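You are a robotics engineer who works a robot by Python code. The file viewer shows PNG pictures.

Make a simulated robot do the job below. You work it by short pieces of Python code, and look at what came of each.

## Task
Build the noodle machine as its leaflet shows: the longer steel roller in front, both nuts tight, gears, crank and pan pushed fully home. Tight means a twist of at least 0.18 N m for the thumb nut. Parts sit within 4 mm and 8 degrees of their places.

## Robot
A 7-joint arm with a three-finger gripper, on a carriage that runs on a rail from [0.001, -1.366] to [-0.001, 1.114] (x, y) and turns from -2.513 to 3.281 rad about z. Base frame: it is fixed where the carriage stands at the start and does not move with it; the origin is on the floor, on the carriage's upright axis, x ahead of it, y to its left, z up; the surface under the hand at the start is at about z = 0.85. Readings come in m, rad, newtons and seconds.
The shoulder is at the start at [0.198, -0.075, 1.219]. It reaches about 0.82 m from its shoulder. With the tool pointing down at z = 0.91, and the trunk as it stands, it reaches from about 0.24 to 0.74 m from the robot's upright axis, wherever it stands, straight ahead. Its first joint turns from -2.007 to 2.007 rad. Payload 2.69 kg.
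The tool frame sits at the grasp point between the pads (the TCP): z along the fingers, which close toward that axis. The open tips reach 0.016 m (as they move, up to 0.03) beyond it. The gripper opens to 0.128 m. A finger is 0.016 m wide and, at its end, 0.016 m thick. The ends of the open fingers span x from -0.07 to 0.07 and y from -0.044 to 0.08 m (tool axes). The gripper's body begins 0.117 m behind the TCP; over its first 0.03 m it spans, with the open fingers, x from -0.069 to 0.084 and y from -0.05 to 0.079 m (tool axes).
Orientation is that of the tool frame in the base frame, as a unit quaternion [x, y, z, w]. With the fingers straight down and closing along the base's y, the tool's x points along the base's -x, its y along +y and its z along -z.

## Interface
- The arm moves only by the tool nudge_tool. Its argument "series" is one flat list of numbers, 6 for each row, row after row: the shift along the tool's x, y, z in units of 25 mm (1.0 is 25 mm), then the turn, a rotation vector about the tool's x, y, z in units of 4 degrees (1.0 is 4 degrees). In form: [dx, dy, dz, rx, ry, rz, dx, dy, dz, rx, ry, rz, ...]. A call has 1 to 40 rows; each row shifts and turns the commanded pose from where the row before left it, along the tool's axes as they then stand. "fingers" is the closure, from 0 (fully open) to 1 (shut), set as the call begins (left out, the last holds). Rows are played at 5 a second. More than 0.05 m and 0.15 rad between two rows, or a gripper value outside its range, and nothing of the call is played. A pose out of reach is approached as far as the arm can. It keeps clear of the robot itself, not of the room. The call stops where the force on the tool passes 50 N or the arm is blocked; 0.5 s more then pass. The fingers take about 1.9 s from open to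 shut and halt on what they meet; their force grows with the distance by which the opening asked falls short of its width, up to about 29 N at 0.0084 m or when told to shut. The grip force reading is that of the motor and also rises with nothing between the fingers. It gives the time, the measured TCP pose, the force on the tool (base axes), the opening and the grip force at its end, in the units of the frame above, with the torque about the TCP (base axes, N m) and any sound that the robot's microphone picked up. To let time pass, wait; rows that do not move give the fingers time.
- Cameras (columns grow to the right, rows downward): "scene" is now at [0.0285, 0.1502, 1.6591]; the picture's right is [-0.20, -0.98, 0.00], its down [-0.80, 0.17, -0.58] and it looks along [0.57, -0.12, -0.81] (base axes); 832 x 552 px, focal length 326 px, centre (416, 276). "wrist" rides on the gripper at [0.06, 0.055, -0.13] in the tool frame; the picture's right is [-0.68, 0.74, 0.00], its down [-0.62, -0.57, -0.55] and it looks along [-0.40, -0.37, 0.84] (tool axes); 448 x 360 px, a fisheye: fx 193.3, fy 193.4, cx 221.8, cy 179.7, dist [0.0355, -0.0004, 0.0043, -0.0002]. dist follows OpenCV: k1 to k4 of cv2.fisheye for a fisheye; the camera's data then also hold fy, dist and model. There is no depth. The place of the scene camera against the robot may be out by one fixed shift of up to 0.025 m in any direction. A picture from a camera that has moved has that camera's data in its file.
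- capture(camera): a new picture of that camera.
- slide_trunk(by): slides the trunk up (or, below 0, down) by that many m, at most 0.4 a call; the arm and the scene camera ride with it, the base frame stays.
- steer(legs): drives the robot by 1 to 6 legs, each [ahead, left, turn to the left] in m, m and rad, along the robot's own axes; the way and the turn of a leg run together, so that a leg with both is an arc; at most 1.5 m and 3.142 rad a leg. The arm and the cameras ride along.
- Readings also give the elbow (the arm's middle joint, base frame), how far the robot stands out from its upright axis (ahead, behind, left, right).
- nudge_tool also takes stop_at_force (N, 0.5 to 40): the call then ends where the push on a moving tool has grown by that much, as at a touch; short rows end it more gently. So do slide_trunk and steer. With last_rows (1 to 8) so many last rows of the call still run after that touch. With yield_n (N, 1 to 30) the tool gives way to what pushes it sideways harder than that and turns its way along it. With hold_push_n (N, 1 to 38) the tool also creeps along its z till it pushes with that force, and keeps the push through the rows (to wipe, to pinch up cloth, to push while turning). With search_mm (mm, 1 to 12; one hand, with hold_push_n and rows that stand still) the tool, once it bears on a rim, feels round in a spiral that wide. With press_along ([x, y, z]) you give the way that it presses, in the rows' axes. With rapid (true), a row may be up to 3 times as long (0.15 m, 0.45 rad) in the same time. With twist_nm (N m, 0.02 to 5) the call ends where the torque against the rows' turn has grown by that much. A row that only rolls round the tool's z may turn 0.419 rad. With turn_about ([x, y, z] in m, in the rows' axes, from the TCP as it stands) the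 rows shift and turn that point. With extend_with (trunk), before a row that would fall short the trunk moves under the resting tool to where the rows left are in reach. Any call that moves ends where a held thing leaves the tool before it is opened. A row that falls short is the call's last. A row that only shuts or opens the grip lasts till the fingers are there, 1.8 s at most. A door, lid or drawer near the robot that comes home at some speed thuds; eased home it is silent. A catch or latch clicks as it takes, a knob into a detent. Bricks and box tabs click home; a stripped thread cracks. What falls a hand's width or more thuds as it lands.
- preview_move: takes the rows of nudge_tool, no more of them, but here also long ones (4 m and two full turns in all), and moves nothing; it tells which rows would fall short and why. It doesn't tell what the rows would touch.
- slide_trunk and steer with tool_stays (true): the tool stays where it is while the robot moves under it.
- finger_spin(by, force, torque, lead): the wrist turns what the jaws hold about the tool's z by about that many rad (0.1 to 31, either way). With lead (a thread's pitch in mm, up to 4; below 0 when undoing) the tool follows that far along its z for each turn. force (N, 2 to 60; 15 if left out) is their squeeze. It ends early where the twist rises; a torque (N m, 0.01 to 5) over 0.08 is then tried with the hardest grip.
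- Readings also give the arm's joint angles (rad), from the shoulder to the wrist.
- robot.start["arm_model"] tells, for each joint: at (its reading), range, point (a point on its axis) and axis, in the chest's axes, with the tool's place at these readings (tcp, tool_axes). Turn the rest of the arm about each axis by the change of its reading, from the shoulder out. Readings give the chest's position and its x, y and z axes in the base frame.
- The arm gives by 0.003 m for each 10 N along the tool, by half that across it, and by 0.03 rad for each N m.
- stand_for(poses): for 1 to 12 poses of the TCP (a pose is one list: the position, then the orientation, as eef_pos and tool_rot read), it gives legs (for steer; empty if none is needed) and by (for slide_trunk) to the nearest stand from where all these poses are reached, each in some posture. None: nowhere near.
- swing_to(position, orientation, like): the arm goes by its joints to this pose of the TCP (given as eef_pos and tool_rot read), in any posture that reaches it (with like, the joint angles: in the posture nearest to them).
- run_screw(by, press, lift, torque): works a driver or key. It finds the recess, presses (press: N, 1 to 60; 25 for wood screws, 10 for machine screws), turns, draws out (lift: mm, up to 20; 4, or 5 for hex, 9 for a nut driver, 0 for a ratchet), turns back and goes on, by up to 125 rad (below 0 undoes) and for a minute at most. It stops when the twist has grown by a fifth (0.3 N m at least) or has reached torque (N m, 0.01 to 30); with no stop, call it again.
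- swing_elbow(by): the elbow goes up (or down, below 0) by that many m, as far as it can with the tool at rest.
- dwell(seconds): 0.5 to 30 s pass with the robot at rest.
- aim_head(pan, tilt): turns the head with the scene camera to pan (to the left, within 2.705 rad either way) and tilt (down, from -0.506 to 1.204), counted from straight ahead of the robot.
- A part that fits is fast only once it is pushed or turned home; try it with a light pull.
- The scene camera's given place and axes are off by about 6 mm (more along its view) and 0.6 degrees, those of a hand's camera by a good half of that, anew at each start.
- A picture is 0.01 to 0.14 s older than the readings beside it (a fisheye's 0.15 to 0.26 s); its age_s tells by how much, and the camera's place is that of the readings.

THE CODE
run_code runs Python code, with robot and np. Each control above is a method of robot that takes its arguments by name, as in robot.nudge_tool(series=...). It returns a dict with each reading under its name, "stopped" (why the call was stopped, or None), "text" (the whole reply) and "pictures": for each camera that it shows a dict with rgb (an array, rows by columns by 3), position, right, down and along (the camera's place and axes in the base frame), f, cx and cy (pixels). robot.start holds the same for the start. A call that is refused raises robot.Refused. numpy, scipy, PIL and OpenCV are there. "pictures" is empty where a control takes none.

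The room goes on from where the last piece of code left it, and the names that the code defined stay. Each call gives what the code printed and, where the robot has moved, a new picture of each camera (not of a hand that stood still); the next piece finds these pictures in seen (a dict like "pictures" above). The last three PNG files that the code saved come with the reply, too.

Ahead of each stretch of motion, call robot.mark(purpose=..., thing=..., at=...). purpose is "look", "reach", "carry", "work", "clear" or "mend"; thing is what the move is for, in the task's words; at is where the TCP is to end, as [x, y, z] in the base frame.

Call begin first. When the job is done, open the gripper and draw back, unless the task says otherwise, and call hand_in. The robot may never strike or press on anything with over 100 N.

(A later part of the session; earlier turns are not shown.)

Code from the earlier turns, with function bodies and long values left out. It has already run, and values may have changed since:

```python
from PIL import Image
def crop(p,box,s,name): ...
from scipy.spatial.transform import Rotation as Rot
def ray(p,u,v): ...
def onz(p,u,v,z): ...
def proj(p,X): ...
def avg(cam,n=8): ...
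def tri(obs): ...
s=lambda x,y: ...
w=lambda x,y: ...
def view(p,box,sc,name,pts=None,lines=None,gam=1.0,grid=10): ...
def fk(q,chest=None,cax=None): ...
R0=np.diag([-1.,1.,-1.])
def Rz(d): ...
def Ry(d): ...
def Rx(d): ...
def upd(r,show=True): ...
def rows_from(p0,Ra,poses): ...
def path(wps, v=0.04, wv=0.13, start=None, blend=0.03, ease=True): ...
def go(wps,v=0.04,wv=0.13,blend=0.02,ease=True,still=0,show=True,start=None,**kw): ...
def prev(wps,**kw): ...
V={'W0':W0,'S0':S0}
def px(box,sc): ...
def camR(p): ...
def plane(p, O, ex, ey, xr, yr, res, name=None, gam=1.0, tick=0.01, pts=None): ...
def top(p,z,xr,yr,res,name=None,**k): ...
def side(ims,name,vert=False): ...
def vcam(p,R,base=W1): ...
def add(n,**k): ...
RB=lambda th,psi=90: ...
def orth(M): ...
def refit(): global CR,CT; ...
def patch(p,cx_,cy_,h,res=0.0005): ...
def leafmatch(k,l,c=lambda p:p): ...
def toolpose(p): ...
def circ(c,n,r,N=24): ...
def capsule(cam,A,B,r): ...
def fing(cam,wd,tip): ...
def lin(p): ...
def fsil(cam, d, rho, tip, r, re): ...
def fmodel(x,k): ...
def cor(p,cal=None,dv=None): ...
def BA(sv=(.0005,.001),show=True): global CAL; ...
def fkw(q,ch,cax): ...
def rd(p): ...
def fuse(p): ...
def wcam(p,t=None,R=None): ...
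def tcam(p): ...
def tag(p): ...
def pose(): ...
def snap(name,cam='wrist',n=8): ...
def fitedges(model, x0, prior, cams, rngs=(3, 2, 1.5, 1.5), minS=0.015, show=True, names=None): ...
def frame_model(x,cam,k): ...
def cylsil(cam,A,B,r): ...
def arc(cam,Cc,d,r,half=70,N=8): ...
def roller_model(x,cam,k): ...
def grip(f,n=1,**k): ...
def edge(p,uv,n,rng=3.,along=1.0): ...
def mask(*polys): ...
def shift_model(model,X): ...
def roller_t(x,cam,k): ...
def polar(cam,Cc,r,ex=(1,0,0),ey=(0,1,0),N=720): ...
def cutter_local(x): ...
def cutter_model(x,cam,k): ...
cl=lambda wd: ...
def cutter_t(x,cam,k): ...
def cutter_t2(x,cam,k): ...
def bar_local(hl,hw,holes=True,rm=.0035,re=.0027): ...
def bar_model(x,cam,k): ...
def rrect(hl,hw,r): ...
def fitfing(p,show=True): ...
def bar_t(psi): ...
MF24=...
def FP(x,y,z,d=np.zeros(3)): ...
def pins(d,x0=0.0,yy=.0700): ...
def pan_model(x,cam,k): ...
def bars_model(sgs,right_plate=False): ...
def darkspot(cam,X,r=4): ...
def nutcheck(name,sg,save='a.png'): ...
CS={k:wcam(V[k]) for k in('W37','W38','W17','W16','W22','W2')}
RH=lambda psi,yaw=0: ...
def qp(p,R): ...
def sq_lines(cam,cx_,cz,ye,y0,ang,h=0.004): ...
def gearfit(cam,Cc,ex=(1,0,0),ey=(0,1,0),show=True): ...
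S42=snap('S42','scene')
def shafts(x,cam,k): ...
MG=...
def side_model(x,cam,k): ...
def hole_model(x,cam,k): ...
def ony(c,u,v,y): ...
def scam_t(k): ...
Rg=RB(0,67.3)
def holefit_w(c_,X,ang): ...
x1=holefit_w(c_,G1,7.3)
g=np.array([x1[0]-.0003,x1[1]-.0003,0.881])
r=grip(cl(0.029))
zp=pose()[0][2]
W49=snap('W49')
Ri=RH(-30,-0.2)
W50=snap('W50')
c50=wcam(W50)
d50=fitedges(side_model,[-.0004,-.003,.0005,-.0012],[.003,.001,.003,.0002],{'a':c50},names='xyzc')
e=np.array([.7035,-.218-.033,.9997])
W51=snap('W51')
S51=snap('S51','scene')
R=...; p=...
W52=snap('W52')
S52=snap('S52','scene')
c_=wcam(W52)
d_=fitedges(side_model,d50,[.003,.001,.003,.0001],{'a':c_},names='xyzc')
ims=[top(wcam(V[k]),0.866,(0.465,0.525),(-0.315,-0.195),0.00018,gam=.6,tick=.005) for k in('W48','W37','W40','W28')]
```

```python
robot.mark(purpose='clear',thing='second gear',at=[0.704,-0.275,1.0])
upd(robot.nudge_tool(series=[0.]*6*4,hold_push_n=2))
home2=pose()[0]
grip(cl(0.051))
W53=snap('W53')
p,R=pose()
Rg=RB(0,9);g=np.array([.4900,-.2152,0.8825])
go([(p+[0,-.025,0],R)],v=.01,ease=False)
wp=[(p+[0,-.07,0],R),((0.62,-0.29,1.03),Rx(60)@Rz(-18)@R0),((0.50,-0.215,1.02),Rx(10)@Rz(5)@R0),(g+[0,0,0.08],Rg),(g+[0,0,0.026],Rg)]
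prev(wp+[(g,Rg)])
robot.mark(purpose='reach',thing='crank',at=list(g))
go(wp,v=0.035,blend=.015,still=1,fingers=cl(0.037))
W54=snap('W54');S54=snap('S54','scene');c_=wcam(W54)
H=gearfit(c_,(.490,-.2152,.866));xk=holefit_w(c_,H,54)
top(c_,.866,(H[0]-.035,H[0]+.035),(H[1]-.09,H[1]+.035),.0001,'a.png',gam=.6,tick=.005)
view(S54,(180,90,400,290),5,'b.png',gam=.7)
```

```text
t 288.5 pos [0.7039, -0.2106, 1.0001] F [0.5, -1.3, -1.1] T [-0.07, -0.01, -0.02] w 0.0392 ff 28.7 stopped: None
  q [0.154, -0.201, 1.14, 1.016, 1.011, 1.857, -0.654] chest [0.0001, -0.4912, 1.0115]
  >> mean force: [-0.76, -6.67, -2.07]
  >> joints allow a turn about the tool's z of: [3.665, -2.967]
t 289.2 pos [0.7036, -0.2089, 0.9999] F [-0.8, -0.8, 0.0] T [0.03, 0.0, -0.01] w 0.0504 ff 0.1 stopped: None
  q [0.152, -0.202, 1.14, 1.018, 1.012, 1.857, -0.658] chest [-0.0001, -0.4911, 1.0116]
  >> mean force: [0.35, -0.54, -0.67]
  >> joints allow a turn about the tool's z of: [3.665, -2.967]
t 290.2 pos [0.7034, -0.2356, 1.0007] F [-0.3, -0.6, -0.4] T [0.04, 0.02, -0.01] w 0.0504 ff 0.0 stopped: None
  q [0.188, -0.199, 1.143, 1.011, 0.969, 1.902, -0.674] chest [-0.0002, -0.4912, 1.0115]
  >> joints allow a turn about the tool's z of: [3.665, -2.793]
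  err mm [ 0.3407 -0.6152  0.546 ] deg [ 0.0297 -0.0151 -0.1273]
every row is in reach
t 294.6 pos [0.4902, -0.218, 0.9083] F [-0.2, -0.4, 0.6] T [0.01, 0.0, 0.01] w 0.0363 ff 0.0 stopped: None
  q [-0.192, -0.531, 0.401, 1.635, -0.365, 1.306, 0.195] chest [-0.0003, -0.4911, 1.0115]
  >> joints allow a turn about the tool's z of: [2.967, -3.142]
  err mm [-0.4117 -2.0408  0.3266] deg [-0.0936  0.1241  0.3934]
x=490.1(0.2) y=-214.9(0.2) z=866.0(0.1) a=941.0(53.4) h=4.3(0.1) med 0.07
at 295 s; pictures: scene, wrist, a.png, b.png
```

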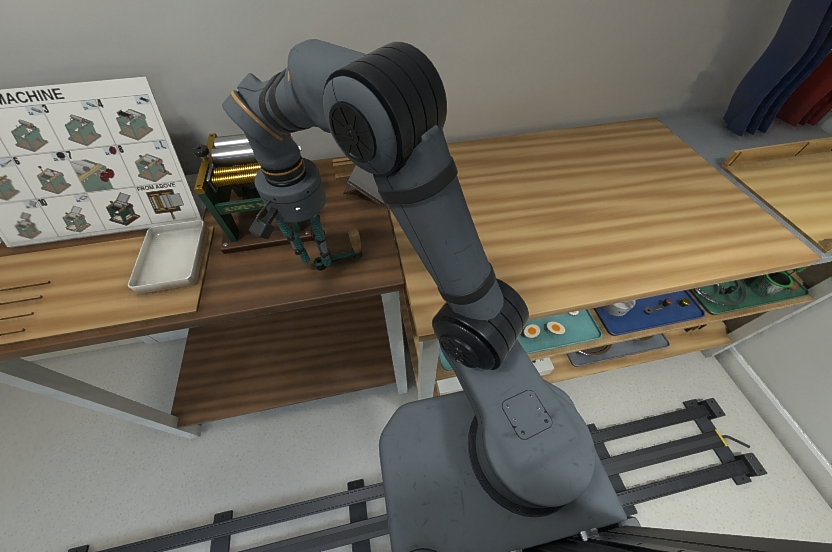

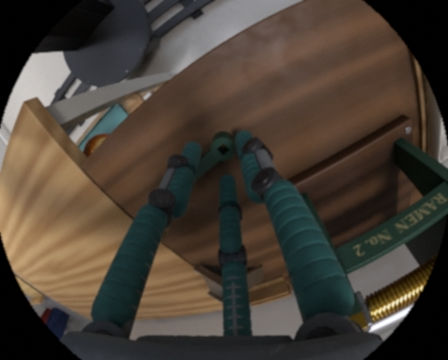

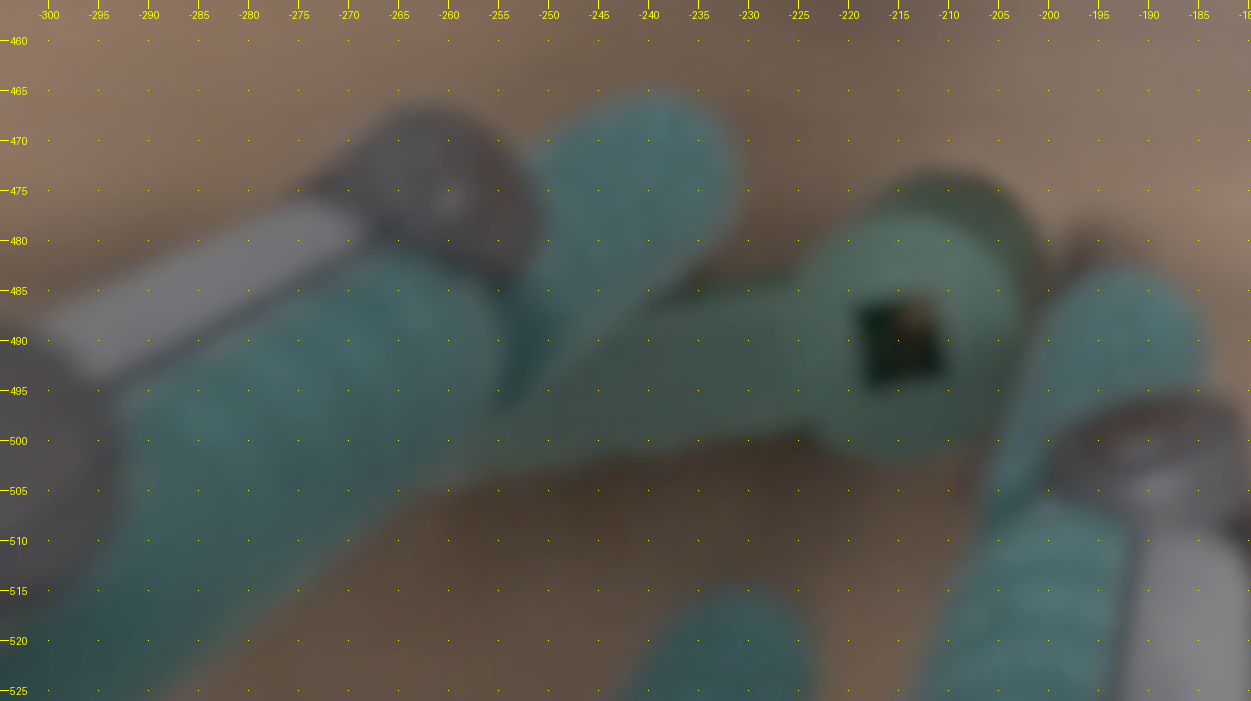

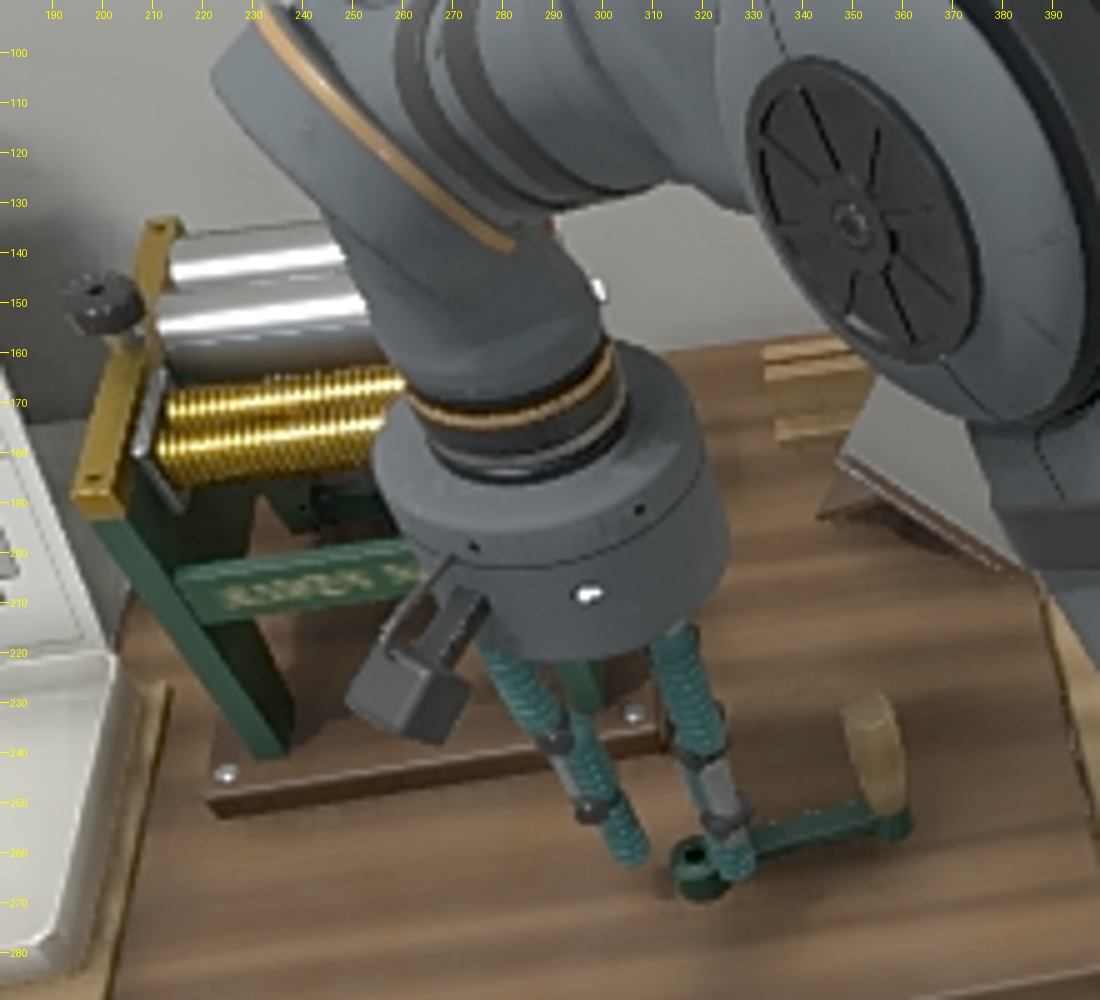

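```python
g=np.array([xk[0]-.0003,xk[1]-.0002,0.8812])
go([(g+[0,0,.018],Rg),(g,Rg)],v=0.006,blend=.001)
r=grip(cl(0.013));zp=pose()[0][2];print(zp)
assert 0.019<r['gripper_width']<0.028
W55=snap('W55')
xh=fitedges(hole_model,[0,0,zp-.866,np.radians(45),.0042],[.001,.001,.001,.1,.001],{'a':tcam(W55)},names='x y z a h'.split(),rngs=(1.5,1.5,1),minS=.008)
p,R=pose();Ri=RH(-45,-0.2)
robot.mark(purpose='carry',thing='crank',at=[0.704,-0.25,1.0])
go([(p+[0,0,.08],Rg),((0.51,-0.25,1.04),Rx(25)@Rz(-10)@R0),((0.62,-0.29,1.05),Rx(70)@Rz(-40)@R0),((0.695,-0.275,1.02),Ri),((0.7037,-0.268,1.0),Ri)],v=0.035,blend=.015,still=1)
W56=snap('W56');S56=snap('S56','scene');c56=wcam(W56);c56['mask']=mask(*MF24,[(195,135),(245,135),(245,180),(160,190),(160,150)])
d56=fitedges(side_model,d50,[.003,.001,.003,.0002],{'a':c56},names='xyzc')
xh2=fitedges(hole_model,xh,[.001,.001,.0003,.1,.001],{'a':tcam(W56)},names='x y z a h'.split(),rngs=(1.5,1.5,1),minS=.008)
p,R=pose();print((p-d56[:3])*1e3)
view(c56,(120,70,300,210),7,'a.png',lines=side_model(d56,0,0)+sq_lines(c56,.7043,.9997,-.216,-.193,0),gam=.55)
view(S56,(255,100,375,200),10,'b.png',gam=.7)
```

```text
t 296.2 pos [0.4905, -0.2149, 0.8812] F [0.0, -0.9, -0.2] T [0.01, -0.01, 0.01] w 0.0363 ff 0.0 stopped: None
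  q [-0.188, -0.543, 0.443, 1.686, -0.326, 1.19, 0.251] chest [-0.0002, -0.491, 1.0115]
  >> joints allow a turn about the tool's z of: [2.967, -3.316]
  err mm [0.3257 1.1642 0.3848] deg [-0.0972  0.0818 -0.0471]
t 297.2 pos [0.4904, -0.2151, 0.8812] F [-0.4, 0.2, 0.0] T [-0.04, 0.02, -0.03] w 0.0238 ff 29.2 stopped: None
  q [-0.187, -0.543, 0.443, 1.686, -0.326, 1.19, 0.251] chest [-0.0002, -0.4911, 1.0115]
  >> mean force: [0.11, 0.2, 0.25]
  >> joints allow a turn about the tool's z of: [2.967, -3.316]
0.8816127600723699
x=-1.5(0.5) y=-0.7(0.5) z=14.9(1.2) a=787.9(47.3) h=4.5(0.1) med 0.06
t 301.9 pos [0.7037, -0.2698, 0.9996] F [-1.0, 0.1, -1.3] T [-0.02, -0.05, 0.03] w 0.0238 ff 29.2 stopped: None
  q [0.22, -0.168, 1.154, 0.984, 0.89, 1.977, -0.431] chest [-0.0002, -0.4909, 1.0115]
  >> joints allow a turn about the tool's z of: [3.491, -3.142]
  err mm [-0.3907 -1.6567 -0.7122] deg [-0.0386  0.0776  0.0884]
x=-1.7(0.2) y=0.8(0.4) z=-0.5(0.2) c=-0.6(0.2) med 0.22
x=-1.4(0.2) y=-0.4(0.2) z=15.0(0.3) a=818.2(61.1) h=4.7(0.1) med 0.19
[ 705.0179 -270.4228  999.8239]
at 302 s; pictures: scene, wrist, a.png, b.png
```

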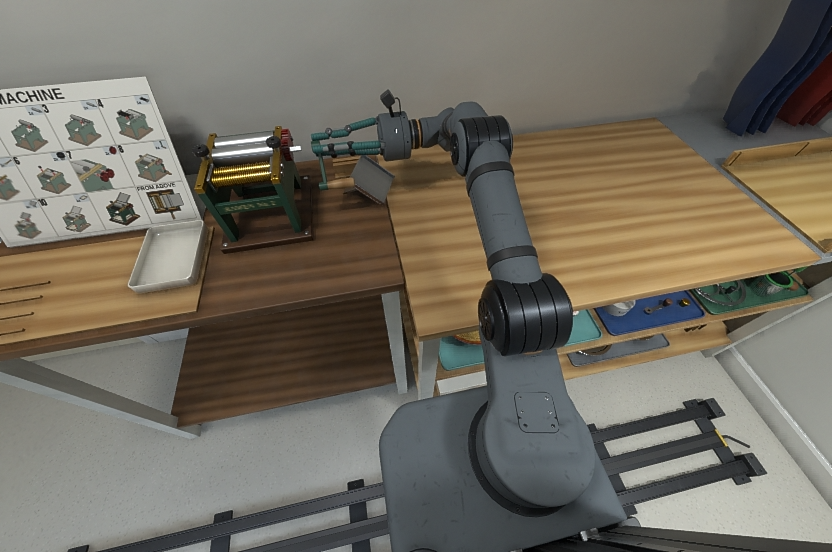

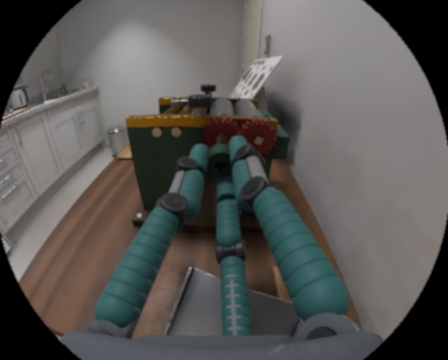

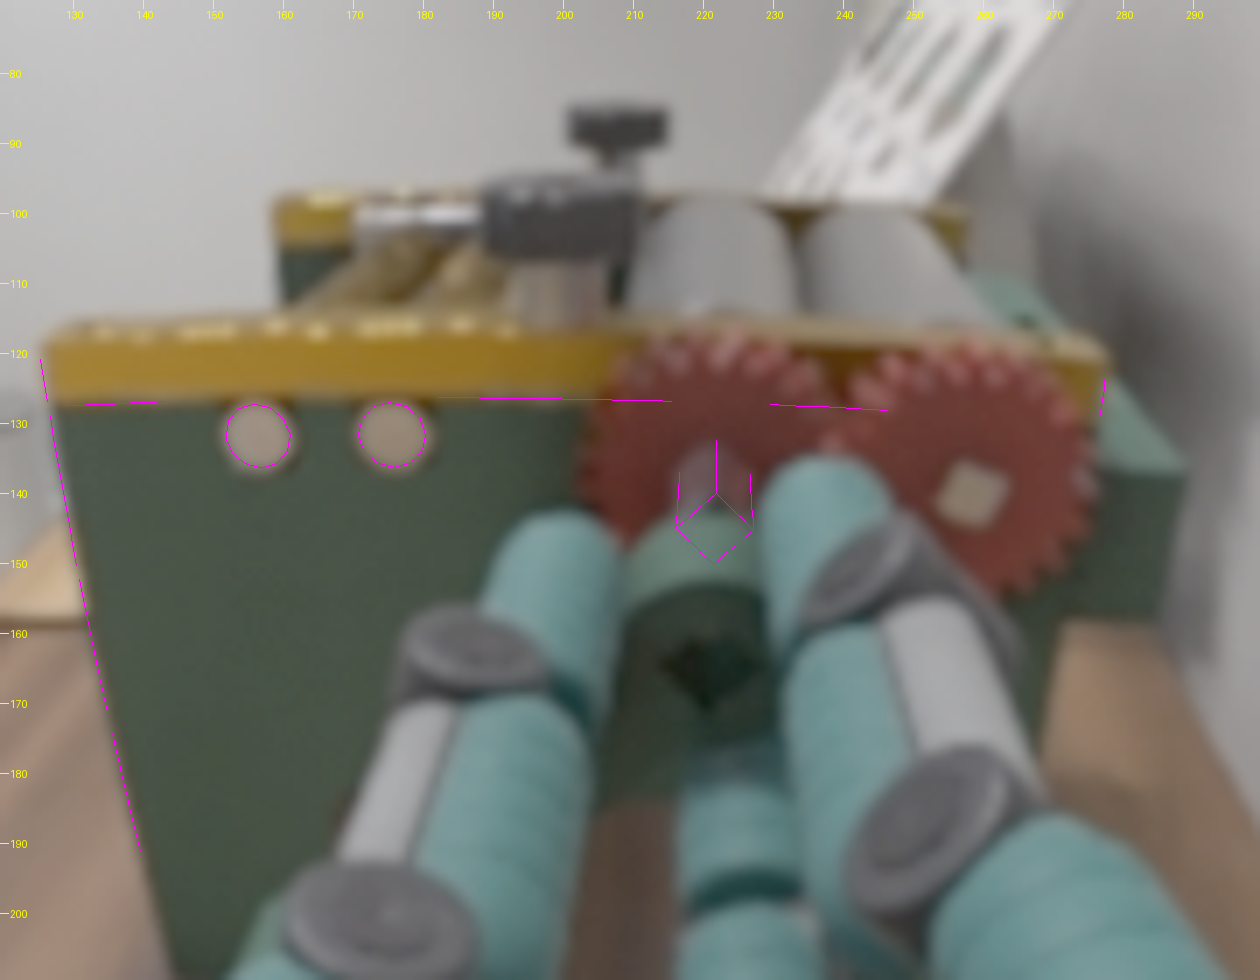

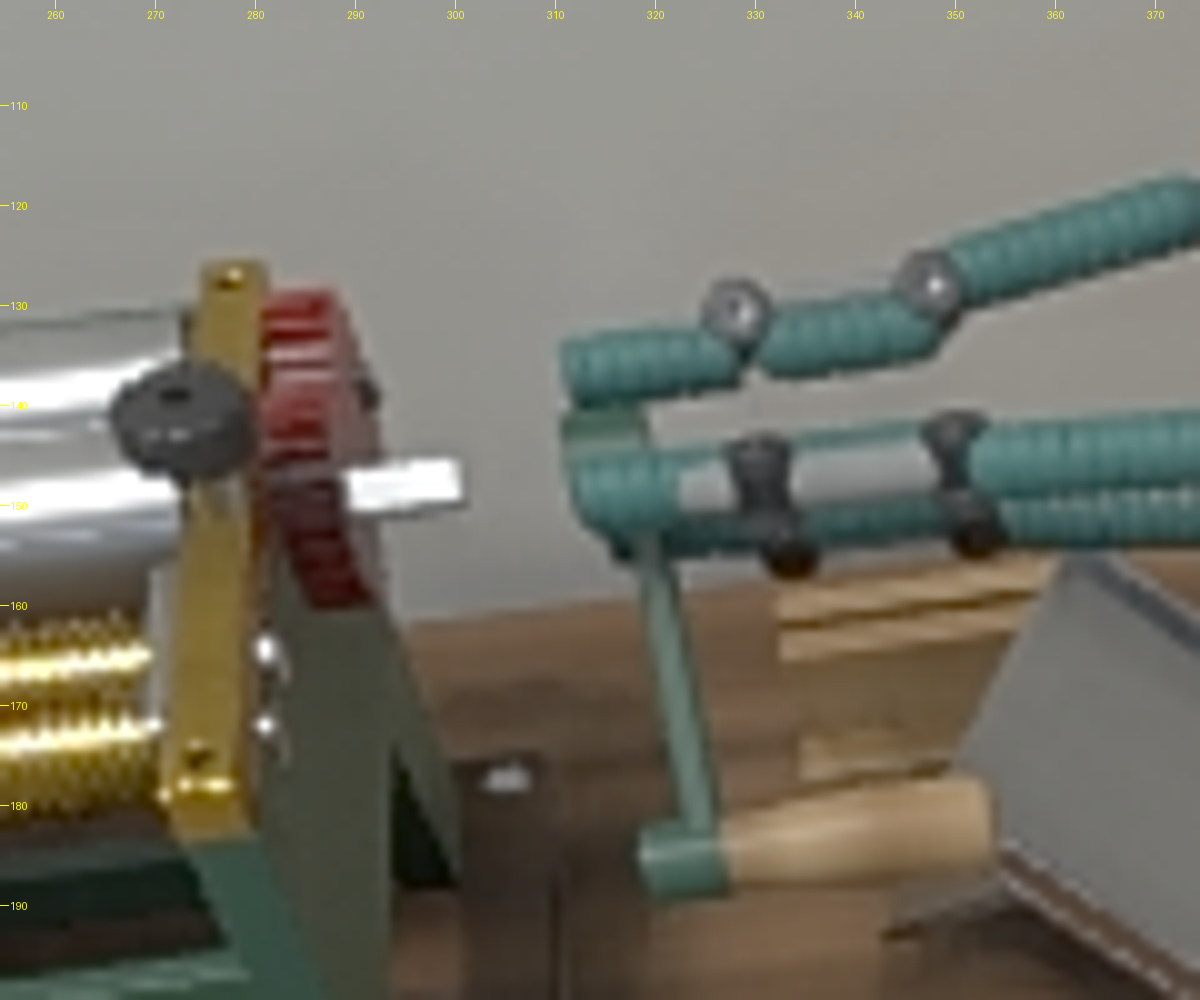

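```python
p,R=pose()
e=np.array([p[0],-.216-.032,p[2]+.0004])
robot.mark(purpose='work',thing='crank',at=list(e+[0,.024,0]))
go([(e+[0,-.006,0],Ri),(e+[0,.028,0],Ri)],v=0.003,ease=False,blend=.001,stop_at_force=3.5)
p,R=pose();print('hub front centre',p+R@[0,0,.032])
W57=snap('W57');S57=snap('S57','scene');c_=wcam(W57);c_['mask']=c56['mask']
d_=fitedges(side_model,d56,[.003,.001,.003,.0001],{'a':c_},names='xyzc');print((p-d_[:3])*1e3)
view(c_,(150,70,300,210),7,'a.png',lines=side_model(d_,0,0),gam=.55)
view(S57,(255,100,375,200),10,'b.png',gam=.7)
```

```text
t 305.9 pos [0.7047, -0.2224, 0.9995] F [1.6, -1.2, -0.8] T [0.05, -0.08, -0.03] w 0.0238 ff 29.0 stopped: stopped in row 17: the force on the tool changed by as much as was asked; the commanded pose now lies on the row's line, as far along as the tool got
  q [0.148, -0.169, 1.143, 1.012, 0.976, 1.892, -0.403] chest [0.0, -0.4911, 1.0115]
  >> joints allow a turn about the tool's z of: [3.316, -3.142]
  >> stopped in row 17: the force on the tool changed by as much as was asked; the commanded pose now lies on the row's line, as far along as the tool got
  err mm [ 0.3673 -2.6414 -0.0892] deg [0.1286 0.1094 0.1049]
hub front centre [ 0.7035 -0.1906  0.9997]
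x=-1.5(0.1) y=0.7(0.3) z=-0.4(0.2) c=-0.5(0.1) med 0.08
[ 705.1607 -223.2957  999.9513]
at 306 s; pictures: scene, wrist, a.png, b.png
```

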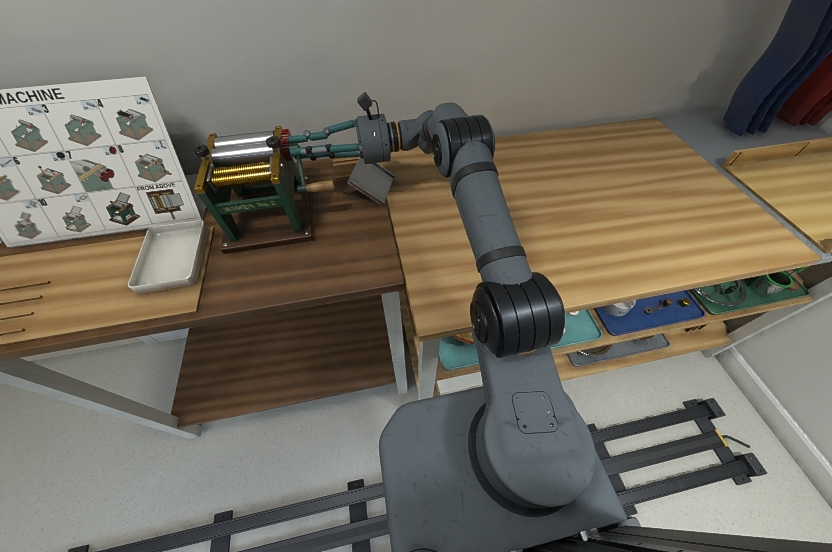

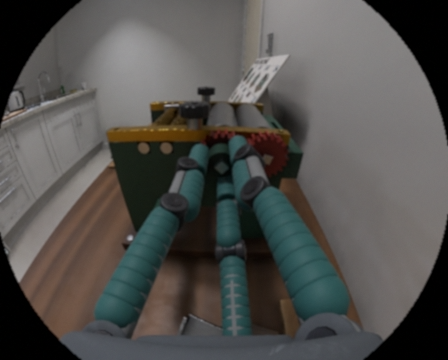

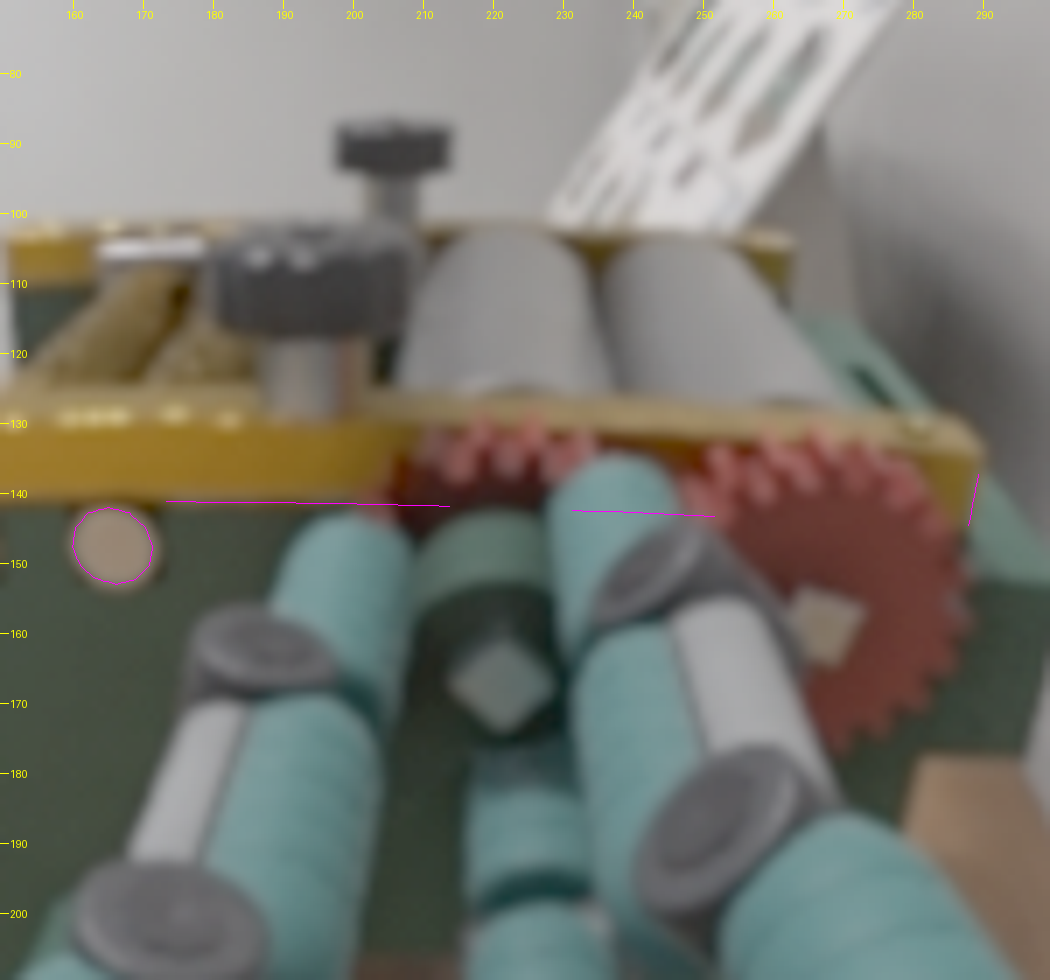

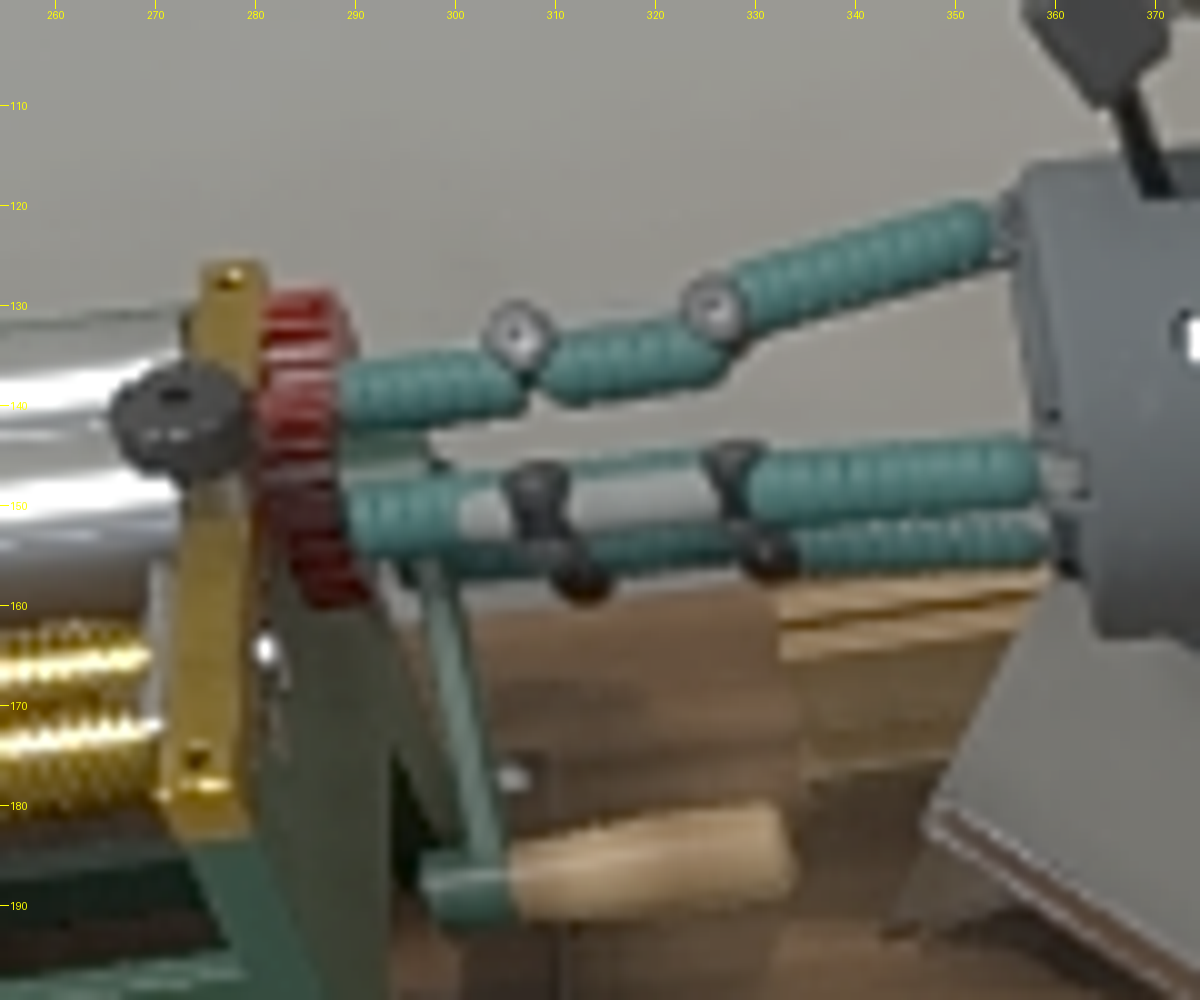

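```python
p,R=pose()
r=go([(p,RH(0,-0.2))],wv=0.1,twist_nm=0.35)
if not r['stopped']:
    upd(robot.nudge_tool(series=[0.]*6*6,hold_push_n=14))
    p,R=pose();print('hub front centre',p+R@[0,0,.032])
    upd(robot.nudge_tool(series=[0.]*6*4,hold_push_n=2))
W58=snap('W58');S58=snap('S58','scene');c_=wcam(W58);c_['mask']=c56['mask']
d_=fitedges(side_model,d56,[.003,.002,.003,.0001],{'a':c_},names='xyzc');print((pose()[0]-d_[:3])*1e3)
view(c_,(130,70,300,230),7,'a.png',lines=side_model(d_,0,0),gam=.55)
view(S58,(255,100,375,200),10,'b.png',gam=.7)
```

```text
t 308.3 pos [0.7037, -0.2228, 1.0004] F [-0.5, -0.2, -0.2] T [-0.01, 0.02, 0.0] w 0.0238 ff 29.0 stopped: None
  q [0.237, -0.286, 1.15, 0.991, 1.007, 1.855, -1.159] chest [-0.0001, -0.491, 1.0116]
  >> joints allow a turn about the tool's z of: [4.189, -2.443]
  err mm [-0.7006 -0.6856  0.4788] deg [0.0326 0.0321 0.0002]
t 309.7 pos [0.7033, -0.2222, 0.9989] F [-4.1, -14.8, -0.5] T [0.0, 0.04, 0.24] w 0.0238 ff 29.0 stopped: None
  q [0.23, -0.281, 1.155, 0.983, 1.011, 1.85, -1.154] chest [0.0006, -0.4928, 1.0107]
  >> mean force: [-2.99, -10.62, -0.97]
  >> joints allow a turn about the tool's z of: [4.189, -2.443]
hub front centre [ 0.7036 -0.1907  0.999 ]
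t 310.7 pos [0.7031, -0.2222, 0.9989] F [-0.7, -2.0, -0.7] T [0.04, -0.01, -0.02] w 0.0238 ff 29.1 stopped: None
  q [0.236, -0.283, 1.152, 0.988, 1.009, 1.854, -1.159] chest [0.0001, -0.4911, 1.0109]
  >> mean force: [-0.97, -6.67, -0.81]
  >> joints allow a turn about the tool's z of: [4.189, -2.443]
x=-1.7(0.2) y=-1.3(0.7) z=-0.5(0.2) c=-0.6(0.1) med 0.2
[ 705.0387 -221.7045  999.5235]
at 311 s; pictures: scene, wrist, a.png, b.png
```

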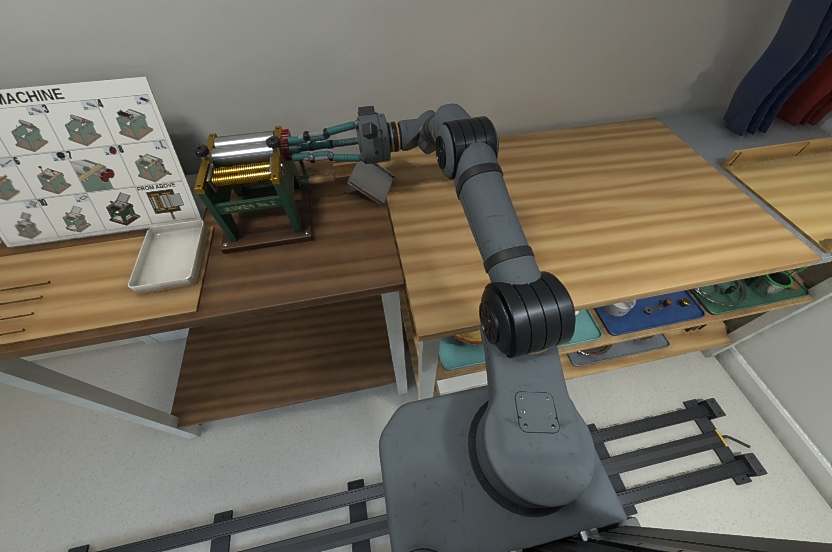

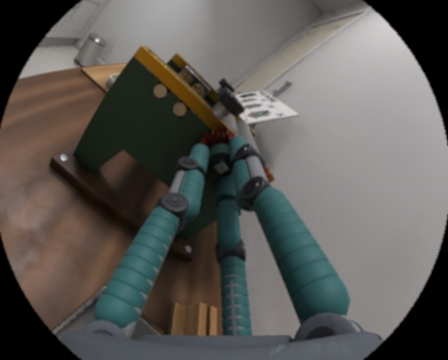

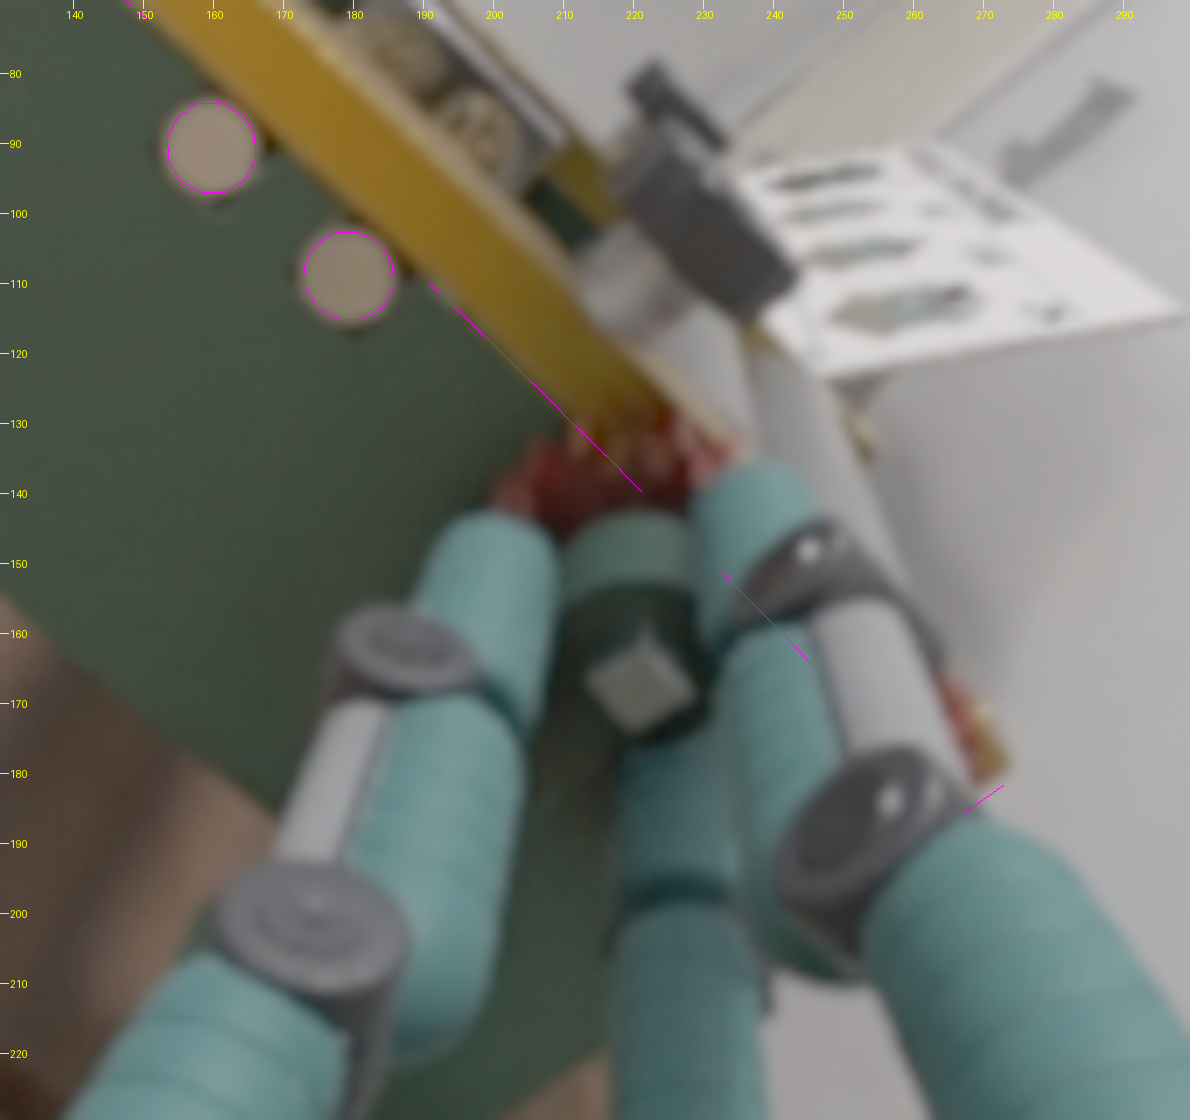

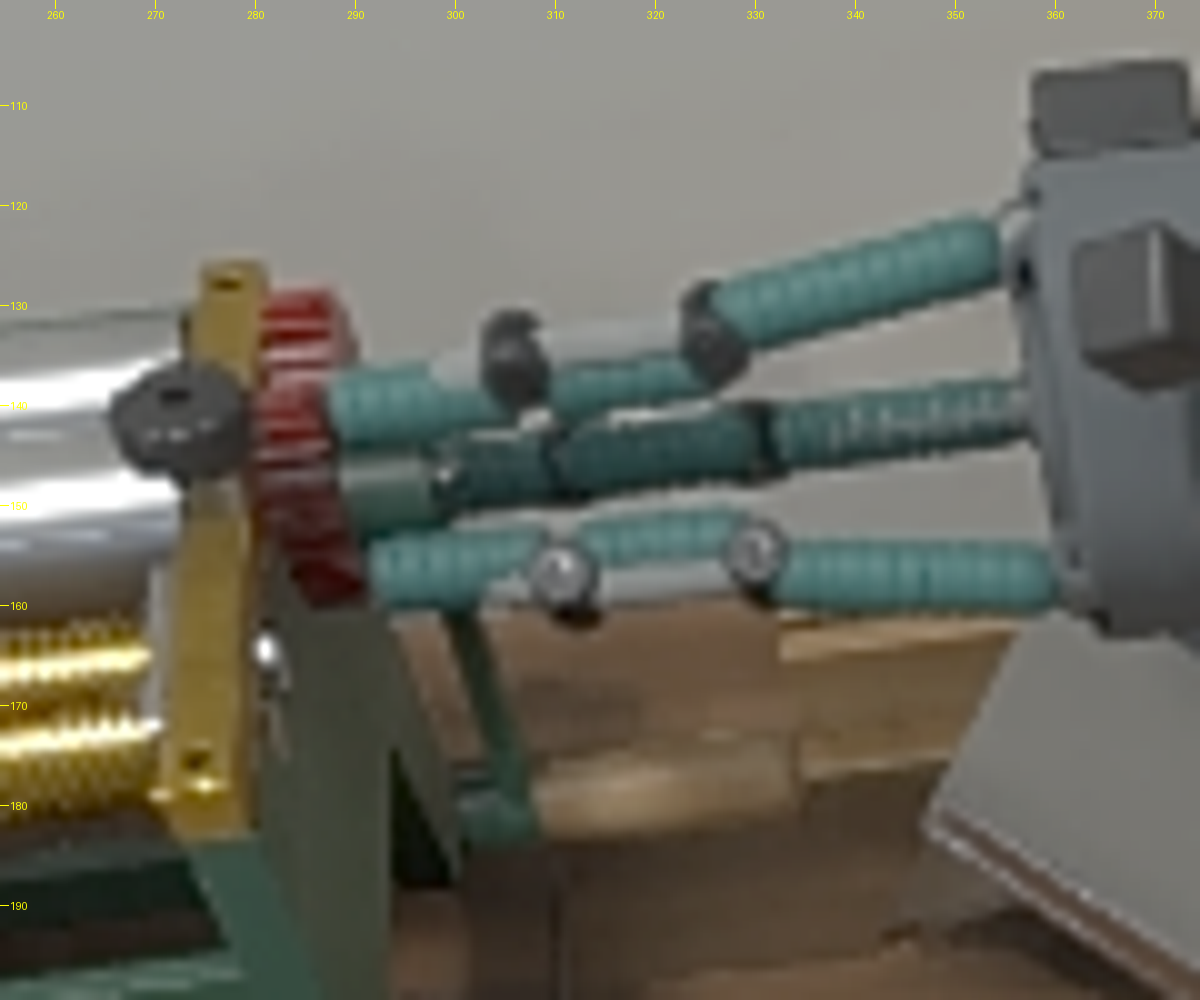

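```python
# chute frame: origin at the top face's lower-edge middle; X up the tray, Y across, Z face normal
def chute_local(g):
    L,hw,lh,th,ts,tn,al,tw=g
    tdir=np.array([np.sin(al),0,np.cos(al)])   # from tab end up to the tray
    E=np.array([ts,0,tn]);Y=np.array([0,1.,0]);D={}
    for sg,n in((1,'p'),(-1,'m')):
        D['lipO'+n]=[(0,sg*hw,lh),(L,sg*hw,lh)];D['lipI'+n]=[(0,sg*(hw-th),lh),(L,sg*(hw-th),lh)]
        D['root'+n]=[(0,sg*(hw-th),0),(L,sg*(hw-th),0)];D['bot'+n]=[(0,sg*hw,-th),(L,sg*hw,-th)]
        D['e0'+n]=[(0,sg*hw,-th),(0,sg*hw,lh)];D['e1'+n]=[(L,sg*hw,-th),(L,sg*hw,lh)]
        D['tab'+n]=[E+sg*tw*Y,E+sg*tw*Y+tdir*.028];D['tabL'+n]=[E+sg*tw*Y,E+sg*tw*Y+tdir*(-tn/np.cos(al))]
    D['ridge']=[(0,-hw+th,0),(0,hw-th,0)];D['ridgeB']=[(0,-hw,-th),(0,hw,-th)];D['far']=[(L,-hw+th,0),(L,hw-th,0)];D['farB']=[(L,-hw,-th),(L,hw,-th)];D['tabE']=[E-tw*Y,E+tw*Y]
    return {k:np.array(v,float) for k,v in D.items()}
def chute_pose(x): return x[:3],Rot.from_euler('ZYX',x[3:6]).as_matrix()
def chute_all(x):
    t,M=chute_pose(x);return {k:v@M.T+t for k,v in chute_local(x[6:]).items()}
XH=np.array([.7314,-.3195,.908,np.radians(-112.5),np.radians(33.6),0,.100,.055,.011,.0025,.004,-.063,np.radians(35),.03])
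print({k:v for k,v in chute_all(XH).items() if k in('tabE','lipOp','lipOm')})
CS.update({k:wcam(V[k]) for k in('W42','W50','W56','W43','W40','W54','W7')});CS['S42']=cor(S42)
def multi(specs,lines,name,rows=2,gam=.7):
    ims=[]
    for k,box,sc in specs:
        view(CS[k],box,sc,'t.jpg',lines=lines(k) if lines else None,gam=gam,grid=20);ims.append(Image.open('t.jpg').copy())
    n=(len(ims)+rows-1)//rows;rs=[]
    for i in range(rows): side(ims[i*n:(i+1)*n],'t1.jpg');rs.append(Image.open('t1.jpg').copy())
    side(rs,name,True)
SP=[('W37',(100,0,200,80),6),('W17',(30,0,120,100),5),('W22',(35,55,105,145),5.5),('W42',(0,170,175,340),3.2),('W50',(120,225,290,340),3.5),('S42',(335,148,400,212),8)]
multi(SP,lambda k:list(chute_all(XH).values()),'a.png')
multi([('W42',(0,170,190,345),4),('W50',(120,225,300,345),5),('W40',(235,255,325,320),8),('W54',(180,245,290,315),8)],None,'b.png',gam=.6)
```

```text
{'lipOp': array([[ 0.7799, -0.3462,  0.9172],
       [ 0.748 , -0.4231,  0.8618]]), 'lipOm': array([[ 0.6783, -0.3041,  0.9172],
       [ 0.6464, -0.381 ,  0.8618]]), 'tabE': array([[ 0.7158, -0.2789,  0.8533],
       [ 0.7712, -0.3018,  0.8533]])}
at 311 s; pictures: a.png, b.png
```

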